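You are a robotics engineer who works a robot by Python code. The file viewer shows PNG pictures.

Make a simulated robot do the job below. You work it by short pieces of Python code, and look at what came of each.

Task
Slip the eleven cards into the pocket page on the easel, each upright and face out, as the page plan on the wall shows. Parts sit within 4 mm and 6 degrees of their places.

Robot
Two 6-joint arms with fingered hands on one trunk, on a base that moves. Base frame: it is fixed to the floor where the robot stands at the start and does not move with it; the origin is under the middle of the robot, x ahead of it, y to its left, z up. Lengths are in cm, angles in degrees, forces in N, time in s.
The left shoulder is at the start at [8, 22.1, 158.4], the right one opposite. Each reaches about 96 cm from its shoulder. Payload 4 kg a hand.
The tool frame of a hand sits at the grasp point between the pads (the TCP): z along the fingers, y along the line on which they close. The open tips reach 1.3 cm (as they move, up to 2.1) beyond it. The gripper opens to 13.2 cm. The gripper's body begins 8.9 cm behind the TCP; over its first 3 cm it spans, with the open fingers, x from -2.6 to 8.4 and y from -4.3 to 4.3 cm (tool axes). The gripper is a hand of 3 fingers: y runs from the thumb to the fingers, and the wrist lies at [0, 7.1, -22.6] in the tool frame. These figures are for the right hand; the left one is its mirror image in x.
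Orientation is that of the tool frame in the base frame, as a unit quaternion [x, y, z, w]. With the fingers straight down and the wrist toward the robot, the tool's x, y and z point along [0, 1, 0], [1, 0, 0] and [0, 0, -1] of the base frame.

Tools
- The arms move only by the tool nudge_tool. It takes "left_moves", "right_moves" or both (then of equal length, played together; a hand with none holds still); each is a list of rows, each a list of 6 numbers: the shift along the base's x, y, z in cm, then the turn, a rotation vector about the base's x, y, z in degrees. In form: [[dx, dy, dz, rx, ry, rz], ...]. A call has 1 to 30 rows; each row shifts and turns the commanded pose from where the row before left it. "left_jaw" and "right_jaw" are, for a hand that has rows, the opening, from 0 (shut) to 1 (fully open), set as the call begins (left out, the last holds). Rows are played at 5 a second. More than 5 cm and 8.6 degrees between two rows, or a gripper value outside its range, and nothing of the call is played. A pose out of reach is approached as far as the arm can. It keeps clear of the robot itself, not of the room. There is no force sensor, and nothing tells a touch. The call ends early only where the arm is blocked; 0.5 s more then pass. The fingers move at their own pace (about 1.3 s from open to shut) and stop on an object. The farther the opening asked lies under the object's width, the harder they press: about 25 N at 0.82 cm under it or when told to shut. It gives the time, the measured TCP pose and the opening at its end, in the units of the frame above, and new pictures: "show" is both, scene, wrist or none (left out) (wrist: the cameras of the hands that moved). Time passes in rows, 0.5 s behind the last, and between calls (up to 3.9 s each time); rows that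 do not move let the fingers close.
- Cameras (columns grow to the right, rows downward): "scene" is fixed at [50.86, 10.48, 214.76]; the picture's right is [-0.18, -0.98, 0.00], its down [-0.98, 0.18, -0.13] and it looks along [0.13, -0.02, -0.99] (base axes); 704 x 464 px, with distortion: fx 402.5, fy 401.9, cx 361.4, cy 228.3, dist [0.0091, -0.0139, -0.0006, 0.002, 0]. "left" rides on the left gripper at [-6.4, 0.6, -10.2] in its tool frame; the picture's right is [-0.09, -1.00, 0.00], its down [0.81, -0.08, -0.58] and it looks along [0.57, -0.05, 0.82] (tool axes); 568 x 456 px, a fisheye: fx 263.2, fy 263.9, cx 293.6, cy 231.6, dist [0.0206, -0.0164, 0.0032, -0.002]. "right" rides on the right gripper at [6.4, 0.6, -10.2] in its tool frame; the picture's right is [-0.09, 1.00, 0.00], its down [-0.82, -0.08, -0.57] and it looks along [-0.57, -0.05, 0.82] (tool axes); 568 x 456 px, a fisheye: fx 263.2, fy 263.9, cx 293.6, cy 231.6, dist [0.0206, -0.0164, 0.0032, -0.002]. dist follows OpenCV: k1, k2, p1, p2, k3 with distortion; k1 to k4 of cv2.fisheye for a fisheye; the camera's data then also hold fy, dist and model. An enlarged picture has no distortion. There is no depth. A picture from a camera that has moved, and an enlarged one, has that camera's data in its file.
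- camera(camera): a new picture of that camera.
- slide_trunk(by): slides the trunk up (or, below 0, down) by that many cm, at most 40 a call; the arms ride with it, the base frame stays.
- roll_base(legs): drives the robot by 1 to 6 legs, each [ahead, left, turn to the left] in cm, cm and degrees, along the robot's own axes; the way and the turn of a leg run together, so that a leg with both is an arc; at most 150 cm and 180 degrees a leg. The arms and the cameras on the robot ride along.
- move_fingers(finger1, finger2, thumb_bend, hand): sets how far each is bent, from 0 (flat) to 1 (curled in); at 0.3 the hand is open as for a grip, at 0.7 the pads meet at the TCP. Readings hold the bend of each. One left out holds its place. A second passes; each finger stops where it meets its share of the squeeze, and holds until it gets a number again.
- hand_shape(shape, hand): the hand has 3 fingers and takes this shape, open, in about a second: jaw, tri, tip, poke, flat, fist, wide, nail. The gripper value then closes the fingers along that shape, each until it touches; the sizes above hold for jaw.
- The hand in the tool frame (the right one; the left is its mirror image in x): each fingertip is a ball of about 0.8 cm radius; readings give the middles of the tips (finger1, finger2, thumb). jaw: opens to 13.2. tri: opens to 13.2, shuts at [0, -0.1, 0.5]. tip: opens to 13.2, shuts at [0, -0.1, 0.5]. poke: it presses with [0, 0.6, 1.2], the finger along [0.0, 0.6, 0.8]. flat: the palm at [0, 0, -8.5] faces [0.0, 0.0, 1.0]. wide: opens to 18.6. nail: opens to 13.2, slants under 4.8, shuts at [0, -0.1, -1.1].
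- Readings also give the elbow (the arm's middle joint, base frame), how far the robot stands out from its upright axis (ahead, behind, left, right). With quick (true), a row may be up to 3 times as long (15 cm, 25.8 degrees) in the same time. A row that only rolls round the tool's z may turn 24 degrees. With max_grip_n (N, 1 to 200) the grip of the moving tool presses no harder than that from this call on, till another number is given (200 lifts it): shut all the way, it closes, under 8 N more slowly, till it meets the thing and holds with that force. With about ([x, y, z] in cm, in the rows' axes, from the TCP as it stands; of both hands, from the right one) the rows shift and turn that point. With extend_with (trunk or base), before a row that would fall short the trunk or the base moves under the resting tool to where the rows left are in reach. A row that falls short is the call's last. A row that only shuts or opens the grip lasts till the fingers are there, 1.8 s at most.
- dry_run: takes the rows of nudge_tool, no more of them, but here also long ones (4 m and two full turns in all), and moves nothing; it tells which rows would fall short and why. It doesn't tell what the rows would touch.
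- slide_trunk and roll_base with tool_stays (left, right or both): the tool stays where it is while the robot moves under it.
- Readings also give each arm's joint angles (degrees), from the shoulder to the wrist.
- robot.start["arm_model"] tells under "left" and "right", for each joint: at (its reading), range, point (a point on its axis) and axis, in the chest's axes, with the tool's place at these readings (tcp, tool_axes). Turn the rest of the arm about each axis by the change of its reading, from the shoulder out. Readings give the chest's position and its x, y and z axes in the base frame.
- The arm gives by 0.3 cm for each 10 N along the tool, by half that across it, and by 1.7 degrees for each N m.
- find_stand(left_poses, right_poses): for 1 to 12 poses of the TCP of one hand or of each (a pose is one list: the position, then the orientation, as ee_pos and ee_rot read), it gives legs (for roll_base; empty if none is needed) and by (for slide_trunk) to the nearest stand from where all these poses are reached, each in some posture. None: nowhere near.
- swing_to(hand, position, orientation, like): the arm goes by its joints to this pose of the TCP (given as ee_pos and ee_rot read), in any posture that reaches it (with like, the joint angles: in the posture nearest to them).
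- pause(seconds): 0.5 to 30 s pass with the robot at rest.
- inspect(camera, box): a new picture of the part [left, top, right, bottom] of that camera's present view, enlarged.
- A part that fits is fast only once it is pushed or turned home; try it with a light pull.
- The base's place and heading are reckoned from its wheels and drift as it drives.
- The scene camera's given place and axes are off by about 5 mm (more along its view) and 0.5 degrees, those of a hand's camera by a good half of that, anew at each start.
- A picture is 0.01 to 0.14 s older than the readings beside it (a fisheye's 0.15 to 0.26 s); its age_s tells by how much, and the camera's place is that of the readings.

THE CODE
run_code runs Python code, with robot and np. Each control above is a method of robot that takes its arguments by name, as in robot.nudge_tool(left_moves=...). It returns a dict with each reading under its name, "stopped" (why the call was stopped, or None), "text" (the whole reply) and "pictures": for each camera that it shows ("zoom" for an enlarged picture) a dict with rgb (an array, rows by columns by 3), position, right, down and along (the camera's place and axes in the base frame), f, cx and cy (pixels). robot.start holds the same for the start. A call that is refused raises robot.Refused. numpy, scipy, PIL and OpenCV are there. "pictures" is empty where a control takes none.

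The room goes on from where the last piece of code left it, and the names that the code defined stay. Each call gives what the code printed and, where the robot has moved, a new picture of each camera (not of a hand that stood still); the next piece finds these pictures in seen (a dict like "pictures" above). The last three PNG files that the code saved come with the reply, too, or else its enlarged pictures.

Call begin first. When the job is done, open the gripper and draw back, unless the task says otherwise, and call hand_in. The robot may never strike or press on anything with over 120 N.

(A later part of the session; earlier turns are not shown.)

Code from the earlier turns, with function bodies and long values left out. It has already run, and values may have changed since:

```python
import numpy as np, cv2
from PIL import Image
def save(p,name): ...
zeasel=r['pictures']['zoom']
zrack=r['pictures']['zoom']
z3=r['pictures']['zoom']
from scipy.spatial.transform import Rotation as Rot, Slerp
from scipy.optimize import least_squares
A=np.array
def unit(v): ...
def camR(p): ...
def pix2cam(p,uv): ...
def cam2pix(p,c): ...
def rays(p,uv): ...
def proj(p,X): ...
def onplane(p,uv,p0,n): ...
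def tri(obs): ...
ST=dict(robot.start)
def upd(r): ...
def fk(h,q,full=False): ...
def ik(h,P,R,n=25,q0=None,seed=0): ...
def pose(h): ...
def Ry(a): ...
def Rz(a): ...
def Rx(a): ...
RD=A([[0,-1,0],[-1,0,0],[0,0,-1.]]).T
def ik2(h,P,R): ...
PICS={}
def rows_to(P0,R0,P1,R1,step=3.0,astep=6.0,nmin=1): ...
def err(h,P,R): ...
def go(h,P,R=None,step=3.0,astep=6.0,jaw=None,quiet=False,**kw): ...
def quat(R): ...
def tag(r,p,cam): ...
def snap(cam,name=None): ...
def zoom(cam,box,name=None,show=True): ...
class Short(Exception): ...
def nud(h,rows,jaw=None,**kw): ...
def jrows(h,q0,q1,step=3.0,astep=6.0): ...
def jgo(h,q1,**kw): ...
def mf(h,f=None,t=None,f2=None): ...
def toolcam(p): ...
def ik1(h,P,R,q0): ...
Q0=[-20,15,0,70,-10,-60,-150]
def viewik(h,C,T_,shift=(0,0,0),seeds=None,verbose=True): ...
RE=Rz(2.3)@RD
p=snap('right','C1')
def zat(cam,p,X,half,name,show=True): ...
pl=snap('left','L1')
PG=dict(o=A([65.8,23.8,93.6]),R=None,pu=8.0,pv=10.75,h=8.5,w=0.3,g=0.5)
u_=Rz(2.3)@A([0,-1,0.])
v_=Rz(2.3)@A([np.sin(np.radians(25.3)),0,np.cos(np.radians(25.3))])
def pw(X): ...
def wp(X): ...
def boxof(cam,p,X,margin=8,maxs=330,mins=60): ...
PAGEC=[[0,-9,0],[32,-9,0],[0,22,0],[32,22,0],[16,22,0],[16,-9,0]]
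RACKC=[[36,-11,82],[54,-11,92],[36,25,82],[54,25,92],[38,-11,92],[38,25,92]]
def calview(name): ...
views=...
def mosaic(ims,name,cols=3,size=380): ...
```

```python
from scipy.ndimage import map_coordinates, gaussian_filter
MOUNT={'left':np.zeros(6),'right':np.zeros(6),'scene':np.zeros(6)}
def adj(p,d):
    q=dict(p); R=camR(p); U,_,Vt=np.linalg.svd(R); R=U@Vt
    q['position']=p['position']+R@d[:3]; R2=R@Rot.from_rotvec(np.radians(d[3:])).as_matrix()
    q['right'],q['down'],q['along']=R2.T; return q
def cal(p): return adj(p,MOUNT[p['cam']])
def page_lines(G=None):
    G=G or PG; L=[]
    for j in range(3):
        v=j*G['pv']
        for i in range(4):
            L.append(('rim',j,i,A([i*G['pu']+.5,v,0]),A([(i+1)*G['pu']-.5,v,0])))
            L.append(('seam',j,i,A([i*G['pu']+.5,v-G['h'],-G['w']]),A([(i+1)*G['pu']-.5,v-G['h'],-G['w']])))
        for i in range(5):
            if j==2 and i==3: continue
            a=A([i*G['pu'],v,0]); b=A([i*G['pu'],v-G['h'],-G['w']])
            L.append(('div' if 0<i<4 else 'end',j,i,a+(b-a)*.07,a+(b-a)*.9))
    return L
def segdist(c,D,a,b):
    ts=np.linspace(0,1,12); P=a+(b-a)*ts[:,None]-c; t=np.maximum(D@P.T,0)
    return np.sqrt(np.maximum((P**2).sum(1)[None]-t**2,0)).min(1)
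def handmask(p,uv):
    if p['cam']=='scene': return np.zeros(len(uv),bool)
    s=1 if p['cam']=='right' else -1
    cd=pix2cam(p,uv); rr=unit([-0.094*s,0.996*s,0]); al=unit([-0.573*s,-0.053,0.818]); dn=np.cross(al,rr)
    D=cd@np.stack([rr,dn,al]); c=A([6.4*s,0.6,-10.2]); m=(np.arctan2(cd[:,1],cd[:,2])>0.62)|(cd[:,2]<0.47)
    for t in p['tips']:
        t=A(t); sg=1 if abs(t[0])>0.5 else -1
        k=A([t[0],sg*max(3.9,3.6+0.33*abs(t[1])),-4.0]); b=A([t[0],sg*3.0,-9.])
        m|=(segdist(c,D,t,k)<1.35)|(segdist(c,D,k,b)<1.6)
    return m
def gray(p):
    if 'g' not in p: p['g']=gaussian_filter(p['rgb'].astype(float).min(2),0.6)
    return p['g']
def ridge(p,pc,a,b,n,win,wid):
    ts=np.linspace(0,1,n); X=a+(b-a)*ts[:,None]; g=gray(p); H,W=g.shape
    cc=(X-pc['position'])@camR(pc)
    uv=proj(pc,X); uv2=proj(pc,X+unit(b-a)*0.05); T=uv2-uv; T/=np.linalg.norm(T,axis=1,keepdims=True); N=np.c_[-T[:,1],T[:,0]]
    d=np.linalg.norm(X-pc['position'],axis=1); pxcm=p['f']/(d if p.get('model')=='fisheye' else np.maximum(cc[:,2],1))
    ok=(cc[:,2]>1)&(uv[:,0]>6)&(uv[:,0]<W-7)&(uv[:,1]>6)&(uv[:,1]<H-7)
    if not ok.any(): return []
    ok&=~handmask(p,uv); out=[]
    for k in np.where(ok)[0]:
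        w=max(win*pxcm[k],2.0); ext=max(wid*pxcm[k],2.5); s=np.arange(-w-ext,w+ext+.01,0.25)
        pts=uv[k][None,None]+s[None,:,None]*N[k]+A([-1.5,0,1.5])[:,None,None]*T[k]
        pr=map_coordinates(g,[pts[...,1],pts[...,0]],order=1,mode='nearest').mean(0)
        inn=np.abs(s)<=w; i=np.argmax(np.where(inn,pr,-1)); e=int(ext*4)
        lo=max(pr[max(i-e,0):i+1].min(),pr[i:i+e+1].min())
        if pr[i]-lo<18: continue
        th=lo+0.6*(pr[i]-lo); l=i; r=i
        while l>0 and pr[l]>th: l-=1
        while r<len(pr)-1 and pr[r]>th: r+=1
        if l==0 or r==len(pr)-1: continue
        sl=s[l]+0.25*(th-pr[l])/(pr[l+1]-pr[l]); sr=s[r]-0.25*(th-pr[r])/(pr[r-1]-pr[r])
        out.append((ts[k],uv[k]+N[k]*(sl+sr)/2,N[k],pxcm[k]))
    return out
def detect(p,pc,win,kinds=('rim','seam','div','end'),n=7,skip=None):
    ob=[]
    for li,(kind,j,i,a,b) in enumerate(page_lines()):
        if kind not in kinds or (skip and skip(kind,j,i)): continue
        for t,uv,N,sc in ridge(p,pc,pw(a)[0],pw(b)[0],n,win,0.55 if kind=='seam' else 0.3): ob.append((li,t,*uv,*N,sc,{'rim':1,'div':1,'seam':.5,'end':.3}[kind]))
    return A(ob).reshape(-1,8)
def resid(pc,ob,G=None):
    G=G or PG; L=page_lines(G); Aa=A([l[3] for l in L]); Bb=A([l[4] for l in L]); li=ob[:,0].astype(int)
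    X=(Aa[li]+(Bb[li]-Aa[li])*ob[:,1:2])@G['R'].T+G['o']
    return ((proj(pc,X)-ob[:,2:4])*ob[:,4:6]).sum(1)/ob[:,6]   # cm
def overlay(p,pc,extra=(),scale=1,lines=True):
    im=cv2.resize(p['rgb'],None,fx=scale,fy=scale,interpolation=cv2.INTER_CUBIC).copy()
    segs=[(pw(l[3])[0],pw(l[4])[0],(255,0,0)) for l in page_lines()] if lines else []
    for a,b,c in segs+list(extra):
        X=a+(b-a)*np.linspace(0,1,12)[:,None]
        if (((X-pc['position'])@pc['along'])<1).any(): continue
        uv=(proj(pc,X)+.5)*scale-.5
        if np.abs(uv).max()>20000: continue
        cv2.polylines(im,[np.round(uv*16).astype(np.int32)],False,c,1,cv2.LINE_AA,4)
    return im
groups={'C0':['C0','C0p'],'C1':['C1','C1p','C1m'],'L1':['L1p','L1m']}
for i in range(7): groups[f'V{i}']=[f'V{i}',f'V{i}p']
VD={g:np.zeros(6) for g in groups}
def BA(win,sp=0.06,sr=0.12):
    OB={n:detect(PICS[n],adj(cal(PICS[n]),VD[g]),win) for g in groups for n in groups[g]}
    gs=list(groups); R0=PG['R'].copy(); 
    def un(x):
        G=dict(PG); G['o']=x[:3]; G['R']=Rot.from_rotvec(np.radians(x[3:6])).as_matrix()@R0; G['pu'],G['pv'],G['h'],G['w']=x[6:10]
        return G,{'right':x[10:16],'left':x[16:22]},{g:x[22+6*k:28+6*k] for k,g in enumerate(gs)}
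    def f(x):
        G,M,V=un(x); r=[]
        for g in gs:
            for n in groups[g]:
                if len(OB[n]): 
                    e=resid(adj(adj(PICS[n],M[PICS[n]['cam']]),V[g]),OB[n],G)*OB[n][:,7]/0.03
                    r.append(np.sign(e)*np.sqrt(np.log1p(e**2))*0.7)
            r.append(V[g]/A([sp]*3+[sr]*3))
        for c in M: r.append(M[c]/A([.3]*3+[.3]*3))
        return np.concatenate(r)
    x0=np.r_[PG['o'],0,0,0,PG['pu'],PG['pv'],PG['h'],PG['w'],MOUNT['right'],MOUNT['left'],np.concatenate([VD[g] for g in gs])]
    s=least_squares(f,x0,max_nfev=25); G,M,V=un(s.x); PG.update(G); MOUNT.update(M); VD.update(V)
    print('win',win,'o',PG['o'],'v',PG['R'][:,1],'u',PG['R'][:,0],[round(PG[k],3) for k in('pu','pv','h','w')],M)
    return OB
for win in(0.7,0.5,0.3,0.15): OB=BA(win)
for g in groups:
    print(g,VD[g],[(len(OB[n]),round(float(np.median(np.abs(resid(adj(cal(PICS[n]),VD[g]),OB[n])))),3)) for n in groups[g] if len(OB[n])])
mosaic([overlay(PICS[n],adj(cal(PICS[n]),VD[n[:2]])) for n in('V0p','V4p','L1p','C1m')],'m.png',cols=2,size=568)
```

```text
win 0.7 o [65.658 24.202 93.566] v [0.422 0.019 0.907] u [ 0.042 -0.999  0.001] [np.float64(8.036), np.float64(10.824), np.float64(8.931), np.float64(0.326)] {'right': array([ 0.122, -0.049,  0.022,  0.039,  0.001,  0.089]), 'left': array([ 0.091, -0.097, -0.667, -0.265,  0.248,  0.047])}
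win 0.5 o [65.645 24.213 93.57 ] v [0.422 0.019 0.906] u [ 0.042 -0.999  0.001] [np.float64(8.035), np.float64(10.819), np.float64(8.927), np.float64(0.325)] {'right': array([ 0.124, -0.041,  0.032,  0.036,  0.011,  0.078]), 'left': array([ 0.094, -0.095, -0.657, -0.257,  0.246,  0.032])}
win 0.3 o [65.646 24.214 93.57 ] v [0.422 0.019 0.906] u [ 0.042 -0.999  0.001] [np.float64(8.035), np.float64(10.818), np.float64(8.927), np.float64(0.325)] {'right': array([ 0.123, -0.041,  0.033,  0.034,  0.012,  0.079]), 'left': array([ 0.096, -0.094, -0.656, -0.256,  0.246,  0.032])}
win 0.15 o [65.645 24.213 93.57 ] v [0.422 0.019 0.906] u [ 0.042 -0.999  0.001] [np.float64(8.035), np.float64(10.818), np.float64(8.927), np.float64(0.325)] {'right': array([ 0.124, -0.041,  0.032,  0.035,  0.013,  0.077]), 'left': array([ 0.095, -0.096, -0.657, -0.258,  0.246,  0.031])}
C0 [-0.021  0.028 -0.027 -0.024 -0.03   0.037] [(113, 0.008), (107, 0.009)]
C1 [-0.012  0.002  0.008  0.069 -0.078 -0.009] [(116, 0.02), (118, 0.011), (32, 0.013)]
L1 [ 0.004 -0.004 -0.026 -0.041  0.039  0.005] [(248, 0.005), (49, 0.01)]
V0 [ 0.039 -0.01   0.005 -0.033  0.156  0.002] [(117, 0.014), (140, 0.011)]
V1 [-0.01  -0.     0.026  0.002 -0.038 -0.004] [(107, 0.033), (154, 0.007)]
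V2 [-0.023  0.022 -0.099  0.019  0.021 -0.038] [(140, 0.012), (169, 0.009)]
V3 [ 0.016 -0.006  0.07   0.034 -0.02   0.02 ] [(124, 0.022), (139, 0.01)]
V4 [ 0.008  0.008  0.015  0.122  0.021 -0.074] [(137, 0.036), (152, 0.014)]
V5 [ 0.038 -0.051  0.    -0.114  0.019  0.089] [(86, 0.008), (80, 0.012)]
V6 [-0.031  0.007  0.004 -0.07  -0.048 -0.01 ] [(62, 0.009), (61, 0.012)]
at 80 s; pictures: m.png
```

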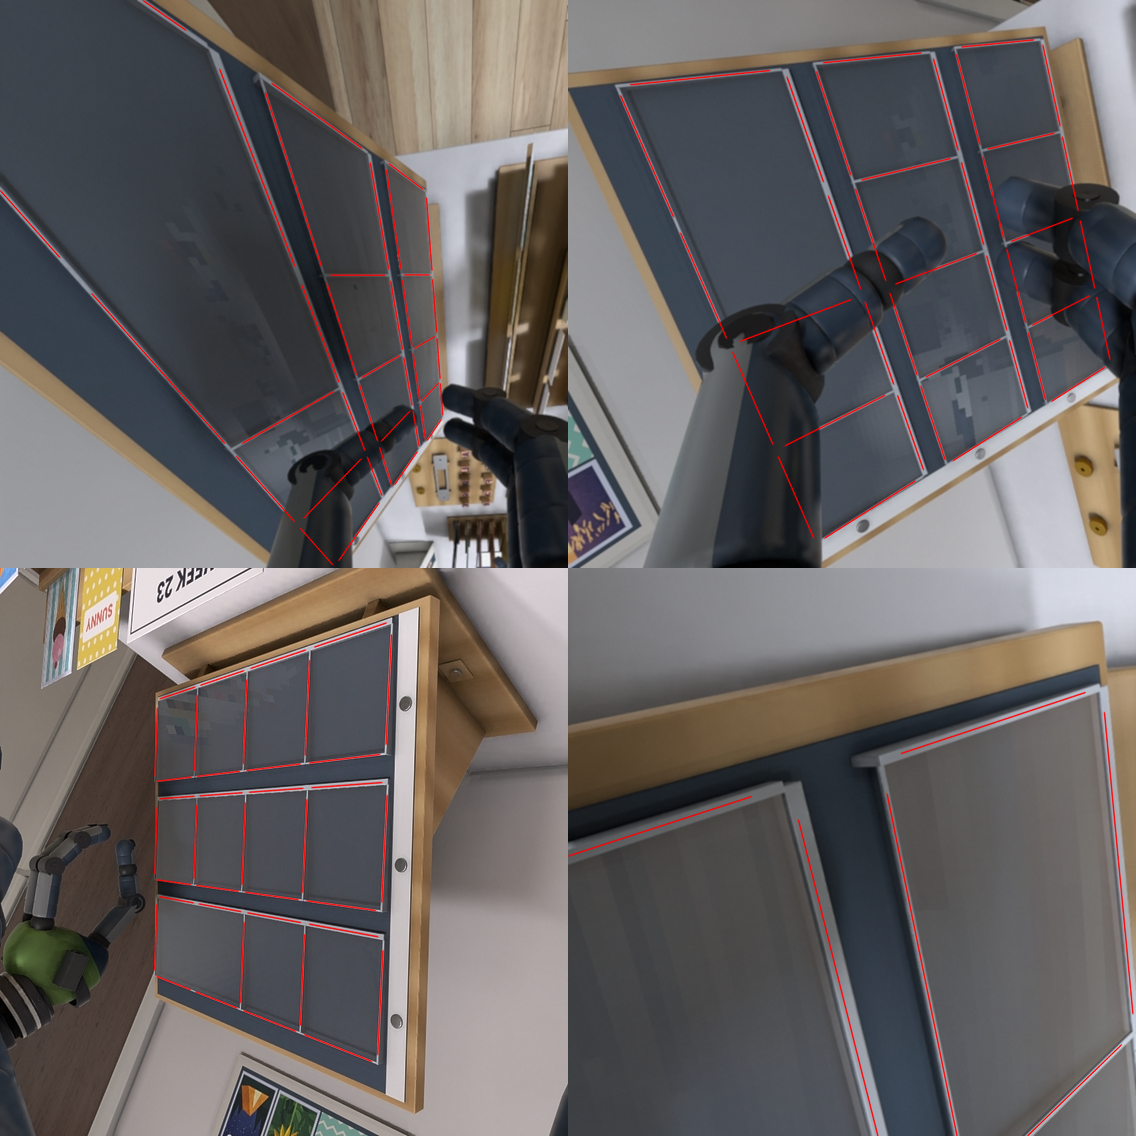

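```python
def cv(n): return adj(cal(PICS[n]),VD.get(n[:2],np.zeros(6)))
print(wp(onplane(cv('C1m'),[[283,190],[286,199],[309,188],[313,197]],pw([0,0.06,0])[0],PG['R'][:,1])))
print(wp(onplane(cv('L1m'),[[388,271],[406,273],[164,297],[180,300]],pw([0,0.06,0])[0],PG['R'][:,1])))
zoom('left',[115,0,305,160],'L1r')
save(PICS['V6r'],'a.png'); save(PICS['V5r'],'b.png')
```

```text
[[32.194  0.06  -0.523]
 [32.059  0.06  -0.502]
 [32.207  0.06   0.008]
 [32.074  0.06   0.05 ]]
[[ 0.065  0.06  -0.06 ]
 [-0.066  0.06  -0.599]
 [ 7.96   0.06   0.01 ]
 [ 8.079  0.06  -0.727]]
at 80 s; pictures: L1r.png, a.png, b.png
```

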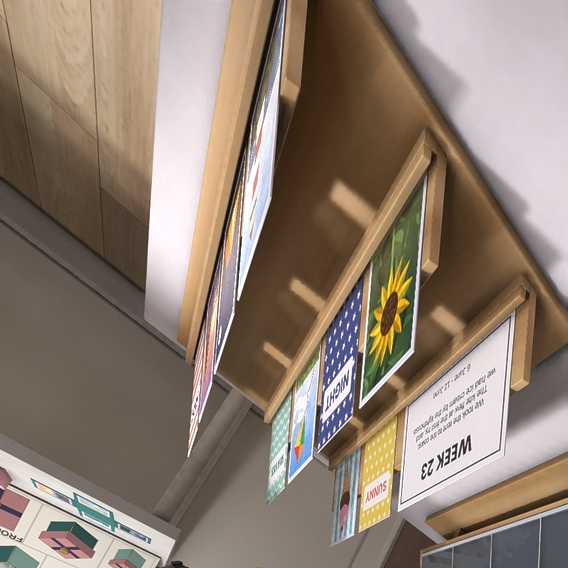

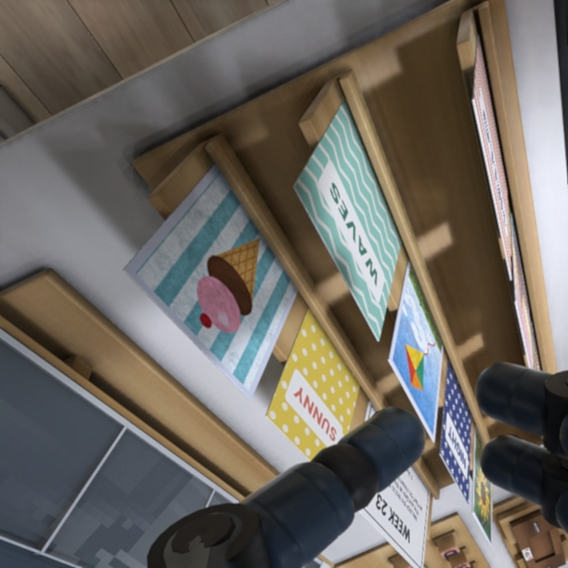

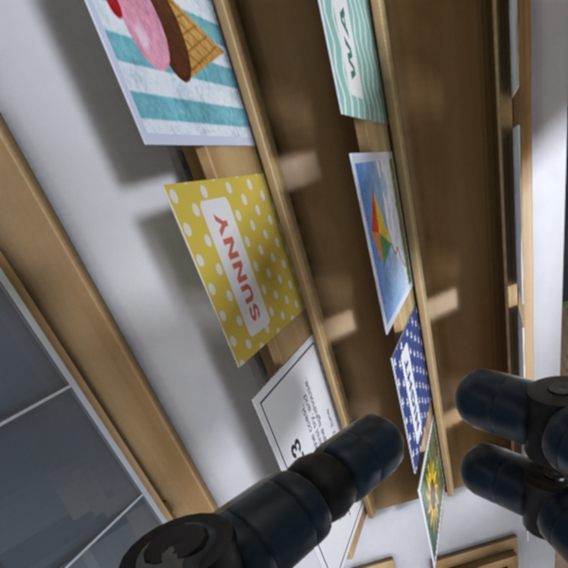

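```python
def pnp(ps,wins=(0.4,0.2,0.12),sp=0.1,sr=0.15,skip=None,d0=None):
    d=np.zeros(6) if d0 is None else d0.copy()
    for win in wins:
        obs=[detect(p,adj(cal(p),d),win,skip=skip) for p in ps]
        def f(x):
            r=[x/A([sp]*3+[sr]*3)]
            for p,ob in zip(ps,obs):
                if len(ob):
                    e=resid(adj(cal(p),x),ob)*ob[:,7]/0.03; r.append(np.sign(e)*np.sqrt(np.log1p(e**2))*0.7)
            return np.concatenate(r)
        d=least_squares(f,d,max_nfev=20).x
    return d,[(len(ob),round(float(np.median(np.abs(resid(adj(cal(p),d),ob)))),3)) for p,ob in zip(ps,obs) if len(ob)]
zeasel['cam']='scene'; zrack['cam']='scene'; z3['cam']='scene'
d,info=pnp([zeasel,z3],wins=(0.9,0.6,0.3,0.15),sp=0.6,sr=0.5); print(d,info); MOUNT['scene']=d
zs=cal(zrack); Lr=cv('L1r'); a6=cv('V6r'); a5=cv('V5r')
C={}
for k,o in {'ice TR':[(zs,[551,48]),(a6,[124,268]),(Lr,[331,546])],'ice TL':[(zs,[444,70]),(a6,[251,398]),(a5,[144,144]),(Lr,[355,535])],
 'sunny TR':[(zs,[428,75]),(a6,[267,415]),(a5,[165,185]),(Lr,[358,532])],'sunny TL':[(zs,[322,99]),(a5,[239,366]),(Lr,[390,516])],
 'week TR':[(zs,[300,106]),(a5,[252,400]),(Lr,[398,512])],'week TL':[(zs,[79,154]),(Lr,[505,456])],
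 'waves TR':[(zs,[577,153]),(a6,[294,186]),(Lr,[267,504])],'waves TL':[(zs,[468,177]),(a6,[378,341]),(a5,[341,114]),(Lr,[285,487])],
 'kite TR':[(zs,[453,183]),(a6,[388,359]),(a5,[349,153]),(Lr,[287,485])],'kite TL':[(zs,[346,206]),(a6,[434,443]),(a5,[387,335]),(Lr,[312,458])],
 'night TR':[(zs,[329,211]),(a5,[390,354]),(Lr,[316,454])],'night TL':[(zs,[220,234]),(a5,[415,474]),(Lr,[351,416])],
 'sunfl TR':[(zs,[203,239]),(Lr,[360,407])],'sunfl TL':[(zs,[95,263]),(Lr,[414,351])],
 'light TL':[(zs,[116,373]),(Lr,[274,172])],'light TR':[(zs,[226,349]),(Lr,[239,301])],'hello TR':[(zs,[605,261]),(Lr,[189,458]),(a6,[472,96])],
 'ice side':[(a6,[216,168]),(cv('R2r'),[183,117])]}.items():
    C[k],e_=tri(o); print(k,C[k],e_)
```

```text
[-0.304  0.646 -0.27   0.204 -0.015 -0.072] [(266, 0.009), (206, 0.008)]
ice TR [53.286 -9.575 91.015] [0.023 0.018 0.035]
ice TL [53.03  -1.94  91.073] [0.073 0.125 0.024 0.088]
sunny TR [52.863 -0.673 91.159] [0.098 0.045 0.068 0.019]
sunny TL [52.612  6.901 91.1  ] [0.03  0.06  0.046]
week TR [52.498  8.617 91.194] [0.161 0.103 0.095]
week TL [51.931 24.228 91.017] [0.04 0.04]
waves TR [45.776 -9.884 90.906] [0.055 0.049 0.027]
waves TL [45.496 -2.2   91.091] [0.079 0.035 0.05  0.022]
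kite TR [45.395 -1.016 91.265] [0.083 0.056 0.068 0.049]
kite TL [45.079  6.637 91.192] [0.057 0.008 0.044 0.022]
night TR [45.023  7.748 91.182] [0.085 0.072 0.026]
night TL [44.712 15.526 91.202] [0.053 0.034 0.06 ]
sunfl TR [44.642 16.729 90.951] [0.022 0.022]
sunfl TL [44.35  24.347 90.989] [0.007 0.007]
light TL [36.591 24.247 90.118] [0.1 0.1]
light TR [37.119 16.45  91.071] [0.084 0.084]
hello TR [ 38.311 -10.31   91.19 ] [0.084 0.113 0.03 ]
ice side [49.851 -9.584 82.327] [0.045 0.045]
at 80 s; pictures: none, as the robot has not moved
```

```python
ry=unit(C['sunfl TL']-C['waves TR']); print('rack yaw',np.degrees(np.arctan2(-ry[0],ry[1])))
RY=2.35; rl=Rz(RY)@A([0,1.,0]); rf=Rz(RY)@A([1.,0,0])
for nm,p,uv,c in[('ice L',a6,[[251,398],[298,292]],'ice TL'),('sunfl L',Lr,[[414,351],[428,175]],'sunfl TL'),('week L',Lr,[[505,456],[515,313]],'week TL'),('sunny L',a5,[[239,366],[302,309]],'sunny TL'),('waves L',a6,[[378,341],[402,243]],'waves TL'),('kite L',a6,[[434,443],[443,345]],'kite TL')]:
    X=onplane(p,uv,C[c],rl); d=X[0]-X[1]; print(nm,X[0],np.degrees(np.arctan2(d@rf,d[2])),np.linalg.norm(d))
for k in C: print(k,round(C[k]@rf,2),round(C[k]@rl,2))
px={'week':([79,154],[300,106]),'sunny':([322,99],[428,75]),'ice':([444,70],[551,48]),'sunfl':([95,263],[203,239]),'night':([220,234],[329,211]),'kite':([346,206],[453,183]),'waves':([468,177],[577,153]),
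'light':([116,373],[226,349]),'tent':([243,344],[352,320]),'sail':([370,314],[479,290]),'hello':([494,285],[605,261])}
for k,uv in px.items():
    X=onplane(zs,uv,[0,0,91.1],[0,0,1]); print(k,X@rf,X@rl,np.linalg.norm(X[0]-X[1]))
```

```text
rack yaw 2.3868193749633253
ice L [52.925 -1.944 91.005] 20.65285509436917 9.534941163878571
sunfl L [44.356 24.348 90.987] 20.109541024239192 9.725576971102194
week L [51.975 24.23  91.006] 20.84754761186657 9.554724470383187
sunny L [52.542  6.898 91.152] 19.540767896079423 9.621307790021554
waves L [45.473 -2.201 91.049] 20.939575845250783 9.717821207540004
kite L [45.074  6.637 91.202] 20.054372583827256 10.112549672070465
ice TR 52.85 -11.75
ice TL 52.91 -4.11
sunny TR 52.79 -2.84
sunny TL 52.85 4.74
week TR 52.81 6.46
week TL 52.88 22.08
waves TR 45.33 -11.75
waves TL 45.37 -4.06
kite TR 45.32 -2.88
kite TL 45.31 4.78
night TR 45.3 5.9
night TL 45.31 13.68
sunfl TR 45.29 14.88
sunfl TL 45.31 22.51
light TL 37.55 22.73
light TR 37.76 14.91
hello TR 37.86 -11.87
ice side 49.42 -11.62
week [52.842 52.725] [22.054  6.318] 15.736607466580274
sunny [52.863 52.874] [ 4.711 -2.9  ] 7.610573667349438
ice [52.969 52.827] [ -4.073 -11.751] 7.679512041774252
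sunfl [45.309 45.275] [22.495 14.874] 7.620504779678365
night [45.351 45.236] [13.655  5.949] 7.706082294077242
kite [45.312 45.226] [ 4.724 -2.878] 7.601737260156805
waves [45.399 45.35 ] [ -3.99  -11.775] 7.785372533802989
light [37.757 37.681] [22.609 14.917] 7.692274362664718
tent [37.753 37.691] [13.707  6.05 ] 7.657451344227794
sail [37.814 37.752] [ 4.752 -2.939] 7.690481385674346
hello [37.855 37.763] [ -4.026 -11.883] 7.857761313908984
at 80 s; pictures: none, as the robot has not moved
```

```python
tcs=[toolcam(PICS[n]) for n in['R1','R2','C0','C1']+[f'V{i}' for i in range(7)]]
TCP_=np.mean([t['position'] for t in tcs],0); TCR=Rot.from_matrix([camR(t) for t in tcs]).mean().as_matrix()
print(TCP_,np.std([t['position'] for t in tcs],0),TCR.T)
def hpose(p):
    R=Rot.from_matrix(camR(p)).as_matrix()@TCR.T; return p['position']-R@TCP_,R
def hp(): return hpose(snap('right'))
def gof(P,R,tol=0.04,rtol=0.15,it=2,step=3.0,astep=6.0,jaw=None,settle=0.5,quiet=False,**kw):
    for k in range(it):
        p,r=hp(); e=np.linalg.norm(p-P); a=np.degrees(Rot.from_matrix(r@R.T).magnitude())
        if e<tol and a<rtol and not(k==0 and jaw is not None): break
        nud('right',rows_to(p,r,P,R,step,astep),jaw if k==0 else None,**kw)
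        if settle: upd(robot.pause(seconds=settle))
    p,r=hp()
    if not quiet: print('at',p,'err',p-P,np.degrees(Rot.from_matrix(r@R.T).as_rotvec()),'q',ST['right_joint angles'],'w',ST['right_gripper_width'])
    return p,r
CW=7.64; CH=10.16; WW=15.66
CARDS={'waves':(45.32,-7.92,0,1),'sail':(37.82,0.92,0,0),'sunfl':(45.32,18.69,0,2),'tent':(37.82,9.85,0,3),
 'sunny':(52.82,0.93,1,0),'light':(37.82,18.75,1,1),'ice':(52.82,-7.92,1,2),'night':(45.32,9.8,1,3),
 'kite':(45.32,0.93,2,0),'hello':(37.82,-7.95,2,1),'week':(52.82,14.25,2,2.5)}
RK=Rz(RY)@Ry(20)
# card frame: origin bottom centre, x right, y up, z out of the face
CF=np.stack([[0,-1,0],[0,0,1],[-1,0,0]],1).astype(float)
def rackcard(n):
    f,l,_,_=CARDS[n]; top=rf*f+rl*l+A([0,0,91.1]); Rc=RK@CF; return top-Rc[:,1]*CH,Rc
def width(n): return WW if n=='week' else CW
def cardsegs(n,o,Rc,col=(0,255,0)):
    w=width(n)/2; c=[o+Rc@A(x) for x in([-w,0,0],[w,0,0],[w,CH,0],[-w,CH,0])]
    return [(c[i],c[(i+1)%4],col) for i in range(4)]
def pickpose(n,sl=0,depth=0.95):
    o,Rc=rackcard(n); R=RK@Rx(sl)@RD; pin=o+Rc[:,1]*(CH-depth)
    return pin-R@A([0,-0.03,0.45]),R
P,R=pickpose('waves'); up=RK[:,2]
print(P,ik1('right',P,R,Q0))
gof(P+up*8,R,it=1,jaw=0.15); gof(P+up*3,R)
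p=snap('right'); z=zoom('right',[225,120,365,260],'t',show=False)
tips=[hpose(p)[0]+hpose(p)[1]@A(t) for t in ST['right_fingertips']]
im=overlay(z,cal(z),cardsegs('waves',*rackcard('waves')),lines=False)
for t in tips:
    c=proj(cal(z),t)[0]; d=(t-cal(z)['position'])@z['along']; cv2.circle(im,(int(c[0]),int(c[1])),int(0.8*z['f']/d),(255,255,0),1)
Image.fromarray(im).save('a.png')
```

```text
[  6.387   0.663 -10.115] [0.055 0.081 0.066] [[-0.094  0.996  0.001]
 [-0.815 -0.077 -0.575]
 [-0.572 -0.055  0.818]]
[45.408 -6.063 90.64 ] (array([ -18.442,    1.221,    0.   ,  103.804,   -5.47 ,  -85.874, -164.456]), np.True_)
at [48.308 -5.984 98.272] err [ 0.167 -0.033  0.114] [-0.171 -0.145 -0.182] q [-17.5, 7.7, 0.0, 109.3, -5.5, -97.5, -166.3] w 1.8
at [46.342 -6.062 93.367] err [-0.091 -0.041 -0.093] [ 0.252  0.014 -0.191] q [-17.8, 2.9, 0.0, 107.1, -5.2, -90.4, -165.2] w 1.81
at 84 s; pictures: scene, right, a.png
```

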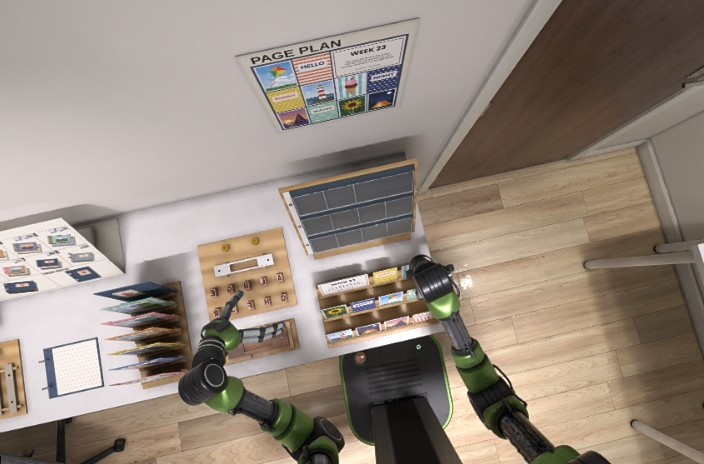

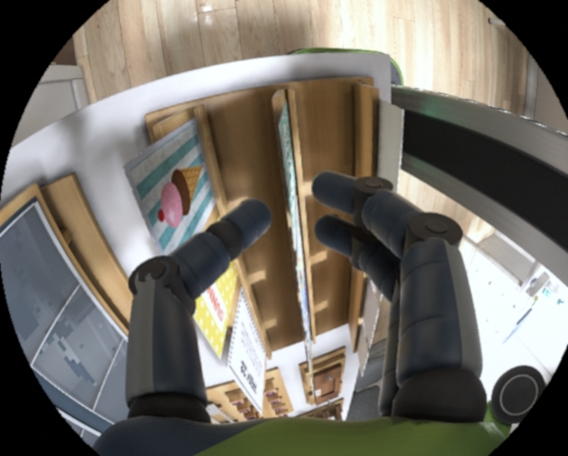

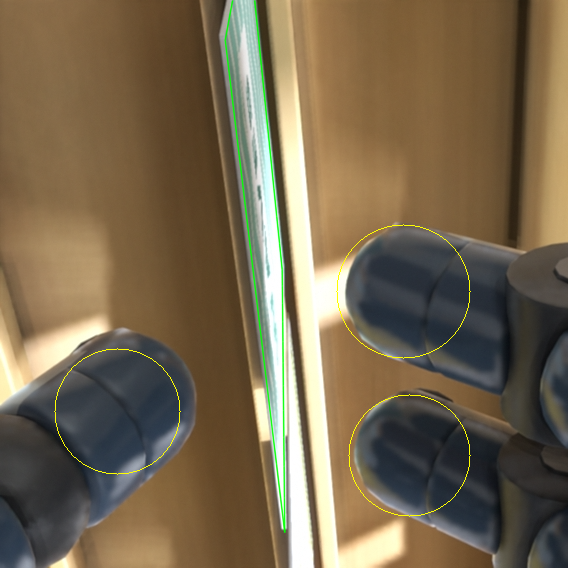

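```python
gof(P,R,step=1.0)
nud('right',[[0]*6]*5,jaw=0.0,max_grip_n=10); upd(robot.pause(seconds=0.5))
print(ST['right_fingertips'],ST['right_bend'],ST['right_gripper_width'],hp()[0])
z=zoom('right',[205,60,385,260],'t',show=False)
Image.fromarray(overlay(z,cal(z),cardsegs('waves',*rackcard('waves')),lines=False)).save('a.png')
pl=snap('left'); zat('left',pl,P,40,'t2')
```

```text
at [45.414 -6.136 90.656] err [ 0.007 -0.073  0.016] [0.18  0.151 0.397] q [-18.2, 0.8, 0.0, 104.5, -5.2, -85.9, -164.9] w 1.81
[[1.16, 0.72, 0.44], [-1.24, 0.61, 0.48], [0.04, -0.61, 0.3]] [0.71, 0.71, 0.71] 0.0 [45.411 -6.137 90.657]
at 89 s; pictures: scene, right, a.png, t2.png
```

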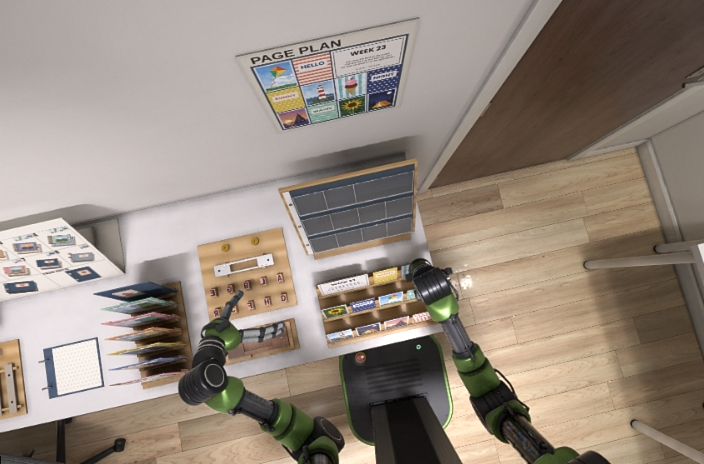

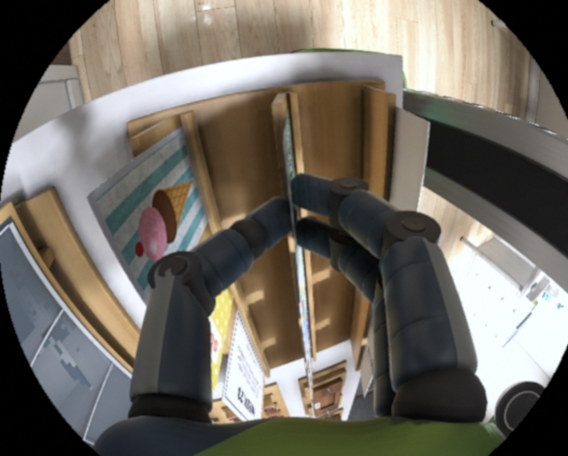

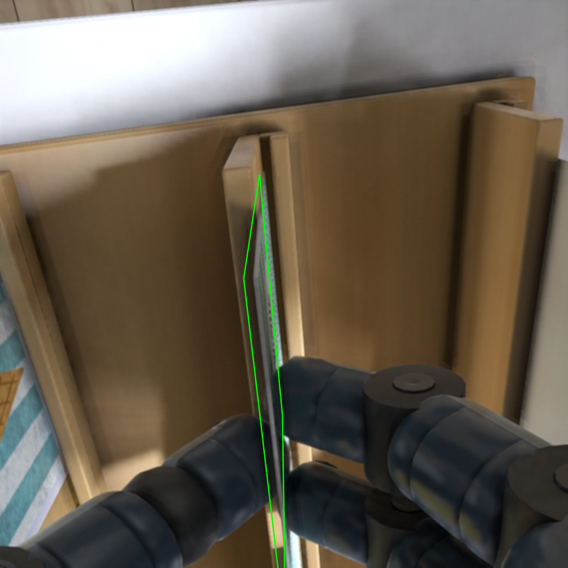

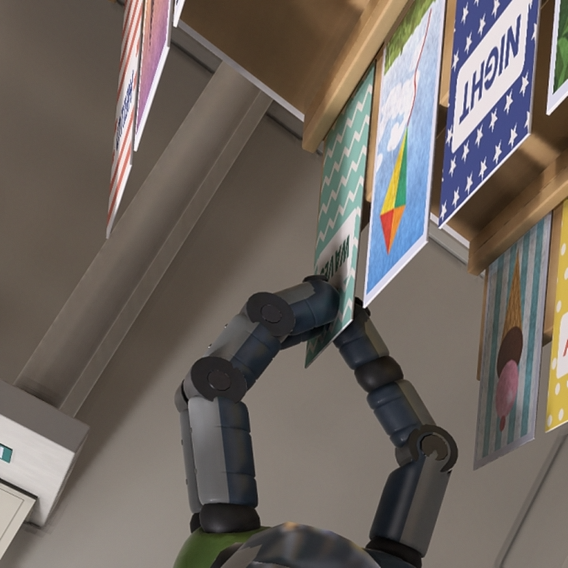

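```python
nud('right',[np.r_[up*0.8,0,0,0].tolist()]*3+[np.r_[up*1.5,0,0,0].tolist()]*7); upd(robot.pause(seconds=0.5))
p=snap('right'); print(ST['right_fingertips'],ST['right_bend'],hpose(p)[0])
HC0=(A([0,0,0.45-0.95+CH]),RD.T@CF)   # nominal card frame in the tool
def heldcard(p,HC): P_,R_=hpose(p); return P_+R_@HC[0],R_@HC[1]
z=zoom('right',[225,100,345,220],'t',show=False)
Image.fromarray(overlay(z,cal(z),cardsegs('waves',*heldcard(p,HC0)),lines=False)).save('a.png')
pl=snap('left'); z=zat('left',pl,hpose(p)[0]-up*4,42,'t2',show=False)
Image.fromarray(overlay(z,cal(z),cardsegs('waves',*heldcard(p,HC0)),lines=False)[::-1,::-1]).save('b.png')
```

```text
[[1.16, 0.72, 0.44], [-1.24, 0.61, 0.48], [0.04, -0.61, 0.3]] [0.71, 0.71, 0.71] [ 49.8    -5.859 102.909]
at 92 s; pictures: scene, right, a.png, b.png
```

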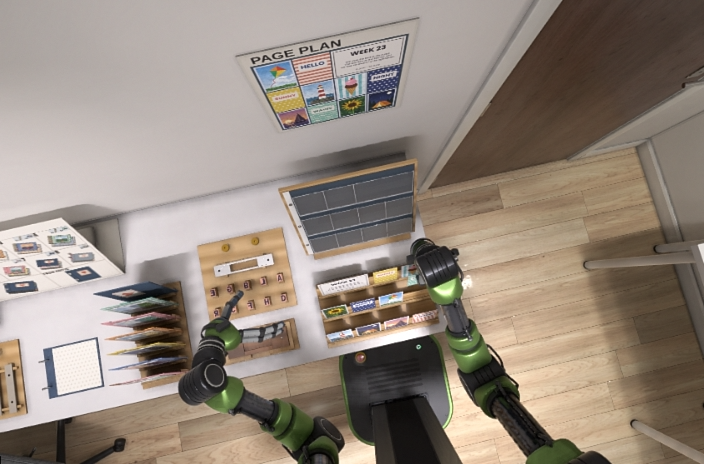

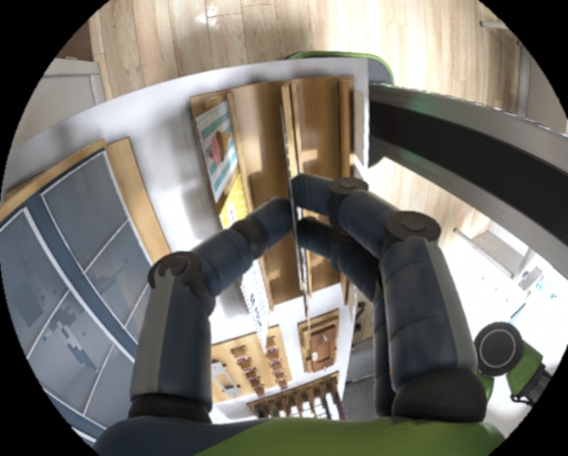

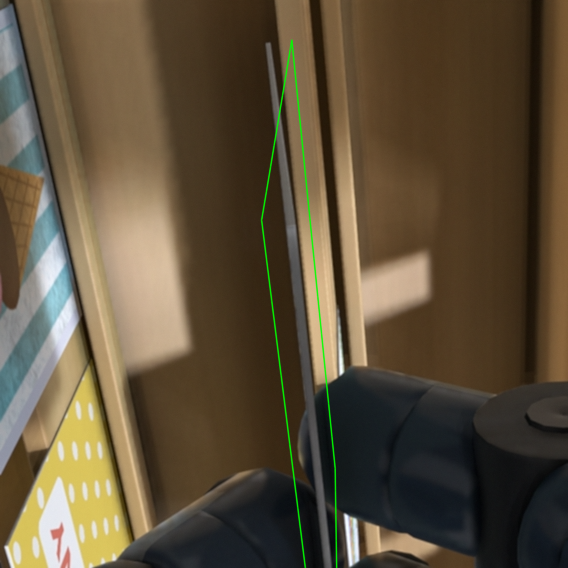

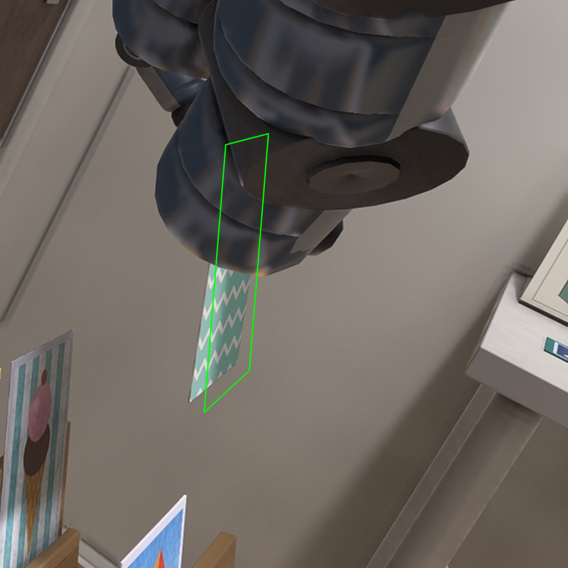

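```python
def hcfrom(x,sl=0,depth=0.95):
    # x: shifts in the card frame (right, up, out), turns (deg) about the pinch point
    R0=(Rx(sl)@RD).T@CF; Rr=R0@Rot.from_rotvec(np.radians(x[3:6])).as_matrix()
    pin=A([0,0,0.45])+R0@A(x[:3]); return pin-Rr[:,1]*(CH-depth),Rr
def inspose(n,HC,v,nn,th,du=0):
    _,_,j,i=CARDS[n]; o=pw([(i+.5)*PG['pu']+du,j*PG['pv']+v,nn])[0]; Rc=PG['R']@Rx(th)
    R=Rc@HC[1].T; return o-R@HC[0],R
HX=A([0,0,0.15,3.3,0,0.]); HC=hcfrom(HX)
P,R=inspose('waves',HC,1.3,1.0,25); print(P,R[:,2],ik1('right',P,R,Q0))
gof(P+A([-3,0,1.5]),R,it=1); gof(P,R,it=1,step=1.0)
def look(n,HC,tag_='K'):
    p=snap('right',tag_+'R'); o,Rc=heldcard(p,HC); w=width(n)/2
    zr=zat('right',cal(p),o+Rc[:,0]*(w*0.6),48 if n!='week' else 65,tag_+'Rz',show=False)
    pl=snap('left',tag_+'L'); cs=[s[0] for s in cardsegs(n,o,Rc)]+[o-PG['R'][:,1]*3]
    b=A(boxof('left',cal(pl),cs,margin=10,mins=90)); c=(b[:2]+b[2:])/2; s=(b[2:]-b[:2]).max()/2
    zl=zoom('left',[*(c-s),*(c+s)],tag_+'Lz',show=False)
    return p,zr,pl,zl
p,zr,pl,zl=look('waves',HC)
dr,i1=pnp([p,zr]); dl,i2=pnp([pl,zl]); print(dr,i1,dl,i2)
sg=cardsegs('waves',*heldcard(p,HC))
mosaic([zr['rgb'],zl['rgb'][::-1,::-1],overlay(zr,adj(cal(zr),dr),sg),overlay(zl,adj(cal(zl),dl),sg)[::-1,::-1]],'m.png',cols=2,size=568)
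```

```text
[ 65.971  12.174 104.832] [-0.057 -0.003 -0.998] (array([ -30.896,   36.8  ,    0.   ,   74.748,  -16.91 ,  -78.873, -153.187]), np.True_)
at [ 62.848  12.271 106.117] err [-0.123  0.097 -0.215] [ 0.084 -0.215 -0.078] q [-32.6, 32.6, 0.0, 84.8, -17.8, -84.5, -153.2] w 0.0
at [ 66.27   12.039 104.887] err [ 0.299 -0.134  0.055] [-0.094 -0.152 -0.109] q [-30.8, 36.3, 0.0, 76.0, -17.0, -79.4, -153.3] w 0.0
[ 0.028 -0.046  0.129 -0.036 -0.038 -0.026] [(54, 0.021), (26, 0.017)] [ 0.073  0.057 -0.011 -0.021 -0.05   0.189] [(115, 0.044), (102, 0.023)]
at 97 s; pictures: scene, right, m.png
```

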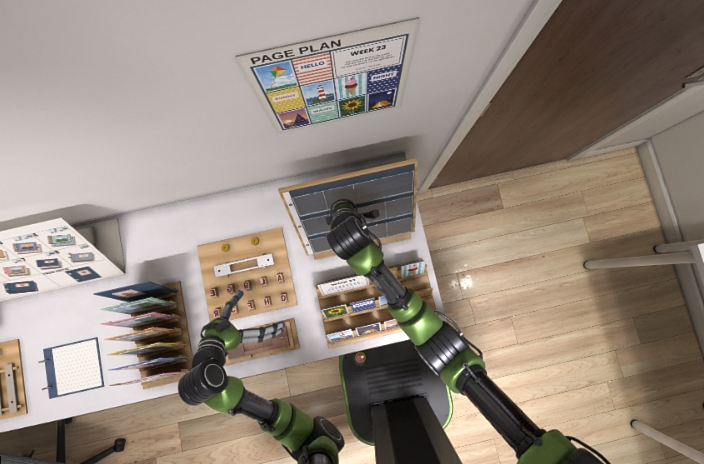

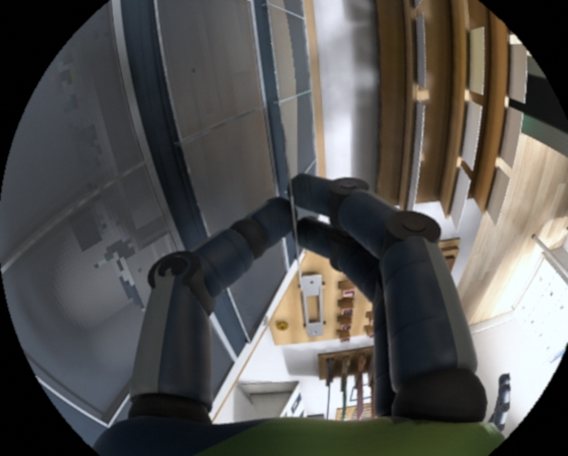

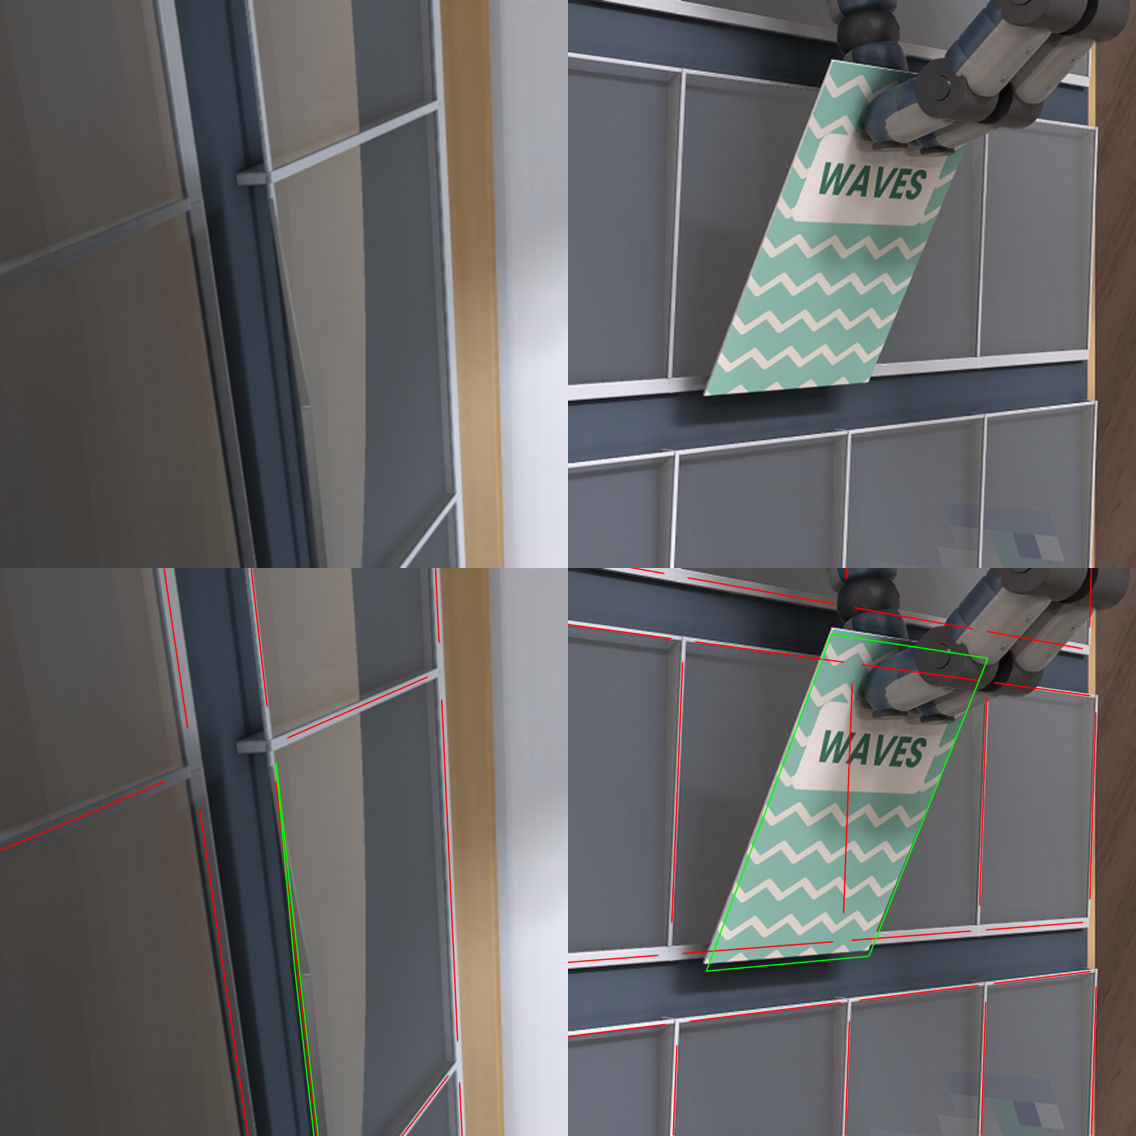

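```python
CT=0.07
def handcaps(P,R,tips):
    caps=[]
    for t in tips:
        t=A(t); sg=1 if abs(t[0])>0.5 else -1
        k=A([t[0],sg*max(3.9,3.6+0.33*abs(t[1])),-4.0]); b=A([t[0],sg*3.0,-9.])
        caps+=[(P+R@t,P+R@k,1.35,sg),(P+R@k,P+R@b,1.6,sg)]
    caps.append((P+R@A([0,0,-12]),P+R@A([0,6,-22]),5.5,1)); return caps
def occl(pc,uv,caps=(),quad=None):
    m=np.zeros(len(uv),bool); D=rays(pc,uv)
    for a,b,r,sg in caps: m|=segdist(pc['position'],D,a,b)<r
    if quad is not None:
        q=proj(pc,quad).astype(np.float32); mg=0.35*pc['f']/np.linalg.norm(quad[0]-pc['position'])
        m|=A([cv2.pointPolygonTest(q,(float(x),float(y)),True)>-mg for x,y in uv])
    return m
FILLED=set()
def pnp(ps,wins=(0.35,0.2,0.12),sp=0.1,sr=0.15,skip=None,d0=None,caps=(),quad=None,ret=False):
    d=np.zeros(6) if d0 is None else d0.copy()
    for win in wins:
        obs=[detect(p,adj(cal(p),d),win,skip=skip,n=9) for p in ps]
        obs=[ob[~occl(adj(cal(p),d),ob[:,2:4],caps,quad)] if len(ob) else ob for p,ob in zip(ps,obs)]
        def f(x):
            r=[x/A([sp]*3+[sr]*3)]
            for p,ob in zip(ps,obs):
                if len(ob):
                    e=resid(adj(cal(p),x),ob)*ob[:,7]/(0.06 if p.get('model')=='fisheye' else 0.02); r.append(np.sign(e)*np.sqrt(np.log1p(e**2))*0.7)
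            return np.concatenate(r)
        d=least_squares(f,d,max_nfev=20).x
    return d,[(len(ob),round(float(np.median(np.abs(resid(adj(cal(p),d),ob)))),3)) for p,ob in zip(ps,obs) if len(ob)]
def cardedges(W,H,o,Rc,cam):
    c=Rc.T@(cam-o); w=W/2; t=CT/2; E=[]
    E.append((A([-w,0,-t if c[1]<0 else t]),A([w,0,-t if c[1]<0 else t]),A([0,-1,0])))
    E.append((A([w,0,-t if c[0]>w else t]),A([w,H,-t if c[0]>w else t]),A([1,0,0])))
    E.append((A([-w,H,-t if c[1]>H else t]),A([w,H,-t if c[1]>H else t]),A([0,1,0])))
    E.append((A([-w,0,-t if c[0]<-w else t]),A([-w,H,-t if c[0]<-w else t]),A([-1,0,0])))
    return E
def edgeobs(z,zc,W,H,o,Rc,win,caps,n=30):
    im=gaussian_filter(z['rgb'].astype(float),(0.7,0.7,0)); ob=[]
    for ei,(a,b,out) in enumerate(cardedges(W,H,o,Rc,zc['position'])):
        ts=np.linspace(0.03,0.97,n); X=o+(a+(b-a)*ts[:,None])@Rc.T; uv=proj(zc,X); T=unit(uv[-1]-uv[0]); N=A([-T[1],T[0]])
        if (proj(zc,X[0]+Rc@out*0.1)[0]-uv[0])@N<0: N=-N
        sc=zc['f']/((X-zc['position'])@zc['along']); m=occl(zc,uv,[c for c in caps if c[3]>0 or ei==2])
        for k in range(n):
            if m[k] or uv[k].min()<5 or uv[k].max()>562: continue
            w=max(2.,win*sc[k]); s=np.arange(-w,w+.01,0.25); pts=uv[k]+s[None,:,None]*N+A([-1.5,0,1.5])[:,None,None]*T
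            pr=np.stack([map_coordinates(im[...,c],[pts[...,1],pts[...,0]],order=1,mode='nearest').mean(0) for c in range(3)],1)
            g=np.linalg.norm(np.gradient(pr,axis=0),axis=1)*4; g=gaussian_filter(g,1.5)
            pk=[i for i in range(1,len(g)-1) if g[i]>=g[i-1] and g[i]>g[i+1] and g[i]>max(7,0.45*g.max())]
            if not pk: continue
            i=pk[-1]
            ob.append((ei,ts[k],*(uv[k]+N*s[i]),*N,sc[k]))
    return A(ob)
def fitcard(n,z,zc,o,Rc,caps,wins=(0.45,0.25,0.12,0.08),size=False,pts=(),prior=(0.3,0.3,0.25,3,1.0,1.5)):
    W,H=width(n),CH; o0,R0=o.copy(),Rc.copy(); x=np.zeros(8)
    def un(x):
        Rr=R0@Rot.from_rotvec(np.radians(x[3:6])).as_matrix(); pin=o0+R0@(A([0,9.2,0])+x[:3]); return pin-Rr[:,1]*9.2,Rr,W+x[6],H+x[7]
    for win in wins:
        o,Rc,W_,H_=un(x); ob=edgeobs(z,zc,W_,H_,o,Rc,win,caps); ei=ob[:,0].astype(int)
        def res(x):
            o,Rc,W_,H_=un(x); E=cardedges(W_,H_,o,Rc,zc['position']); a=A([e[0] for e in E])[ei]; b=A([e[1] for e in E])[ei]
            return ((proj(zc,o+(a+(b-a)*ob[:,1:2])@Rc.T)-ob[:,2:4])*ob[:,4:6]).sum(1)/ob[:,6]
        def f(x):
            e=res(x)/max(0.015,win/6); r=[np.sign(e)*np.sqrt(np.log1p(e**2)),x[:6]/A(prior),x[6:]/(0.2 if size else 0.005)]
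            o,Rc,W_,H_=un(x)
            for pc,cx,uv in pts:
                X=o+Rc@A([cx[0]*W_/2,cx[1]*H_,0]); r.append((proj(pc,X)[0]-uv)/pc['f']*np.linalg.norm(X-pc['position'])/0.015)
            return np.concatenate(r)
        x=least_squares(f,x,max_nfev=30).x
    e=res(x); o,Rc,W_,H_=un(x)
    return o,Rc,dict(x=x,n=np.bincount(ei[np.abs(e)<0.03],minlength=4),med=round(float(np.median(np.abs(e))),4))
def report(n,o,Rc):
    _,_,j,i=CARDS[n]; w=width(n)/2; c=wp([o-Rc[:,0]*w,o+Rc[:,0]*w])-A([(i+.5)*PG['pu'],j*PG['pv'],0]); M=PG['R'].T@Rc
    print(' %s: du %.3f | BL v %.2f n %.2f | BR v %.2f n %.2f | tilt %.1f'%(n,c[:,0].mean(),c[0,1],c[0,2],c[1,1],c[1,2],np.degrees(np.arctan2(M[2,1],M[1,1]))))
    return c
o,Rc=heldcard(p,HC); caps=handcaps(*hpose(p),p['tips']); quad=A([s[0] for s in cardsegs('waves',o,Rc)])
dl,i2=pnp([pl,zl],caps=caps,quad=quad); dr,i1=pnp([p,zr],quad=quad); print(dl,i2,dr,i1)
zlc=adj(cal(zl),dl); zrc=adj(cal(zr),dr)
report('waves',o,Rc)
o1,R1,inf=fitcard('waves',zl,zlc,o,Rc,caps); print(inf); report('waves',o1,R1)
print('right view corners',proj(zrc,[s[0] for s in cardsegs('waves',o1,R1)]))
o2,R2,inf=fitcard('waves',zl,zlc,o,Rc,caps,size=True,pts=[(zrc,(1,1),A([306.5,406]))]); print(inf); report('waves',o2,R2)
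print('right view corners',proj(zrc,[s[0] for s in cardsegs('waves',o2,R2)]))
e_=np.clip((zr['rgb'].astype(float)-40)*2.2,0,255).astype(np.uint8)
mosaic([cv2.resize(e_[140:440,130:430],None,fx=2,fy=2,interpolation=cv2.INTER_CUBIC),overlay(zl,zlc,cardsegs('waves',o1,R1))[::-1,::-1]],'m.png',cols=2,size=600)
```

```text
[ 0.022  0.002 -0.073 -0.038  0.02   0.07 ] [(148, 0.082), (119, 0.007)] [ 0.014 -0.043  0.128 -0.025 -0.045  0.004] [(73, 0.025), (31, 0.008)]
 waves: du 0.163 | BL v 1.48 n 0.73 | BR v 1.49 n 0.74 | tilt 25.1
{'x': array([ 0.036,  0.096, -0.044,  0.728, -0.244,  0.158, -0.   ,  0.   ]), 'n': array([30, 22,  0, 30]), 'med': 0.0026}
 waves: du 0.225 | BL v 1.63 n 0.60 | BR v 1.64 n 0.66 | tilt 25.9
right view corners [[ 321.847  688.506]
 [ 265.519  192.066]
 [ 293.485  396.217]
 [ 375.456 1132.425]]
{'x': array([-0.038,  0.107,  0.008,  0.932, -0.65 ,  0.424, -0.085, -0.168]), 'n': array([30, 23,  0, 30]), 'med': 0.003}
 waves: du 0.195 | BL v 1.63 n 0.59 | BR v 1.65 n 0.71 | tilt 26.1
right view corners [[ 321.532  689.989]
 [ 269.179  194.498]
 [ 306.234  407.241]
 [ 378.56  1136.79 ]]
at 97 s; pictures: m.png
```

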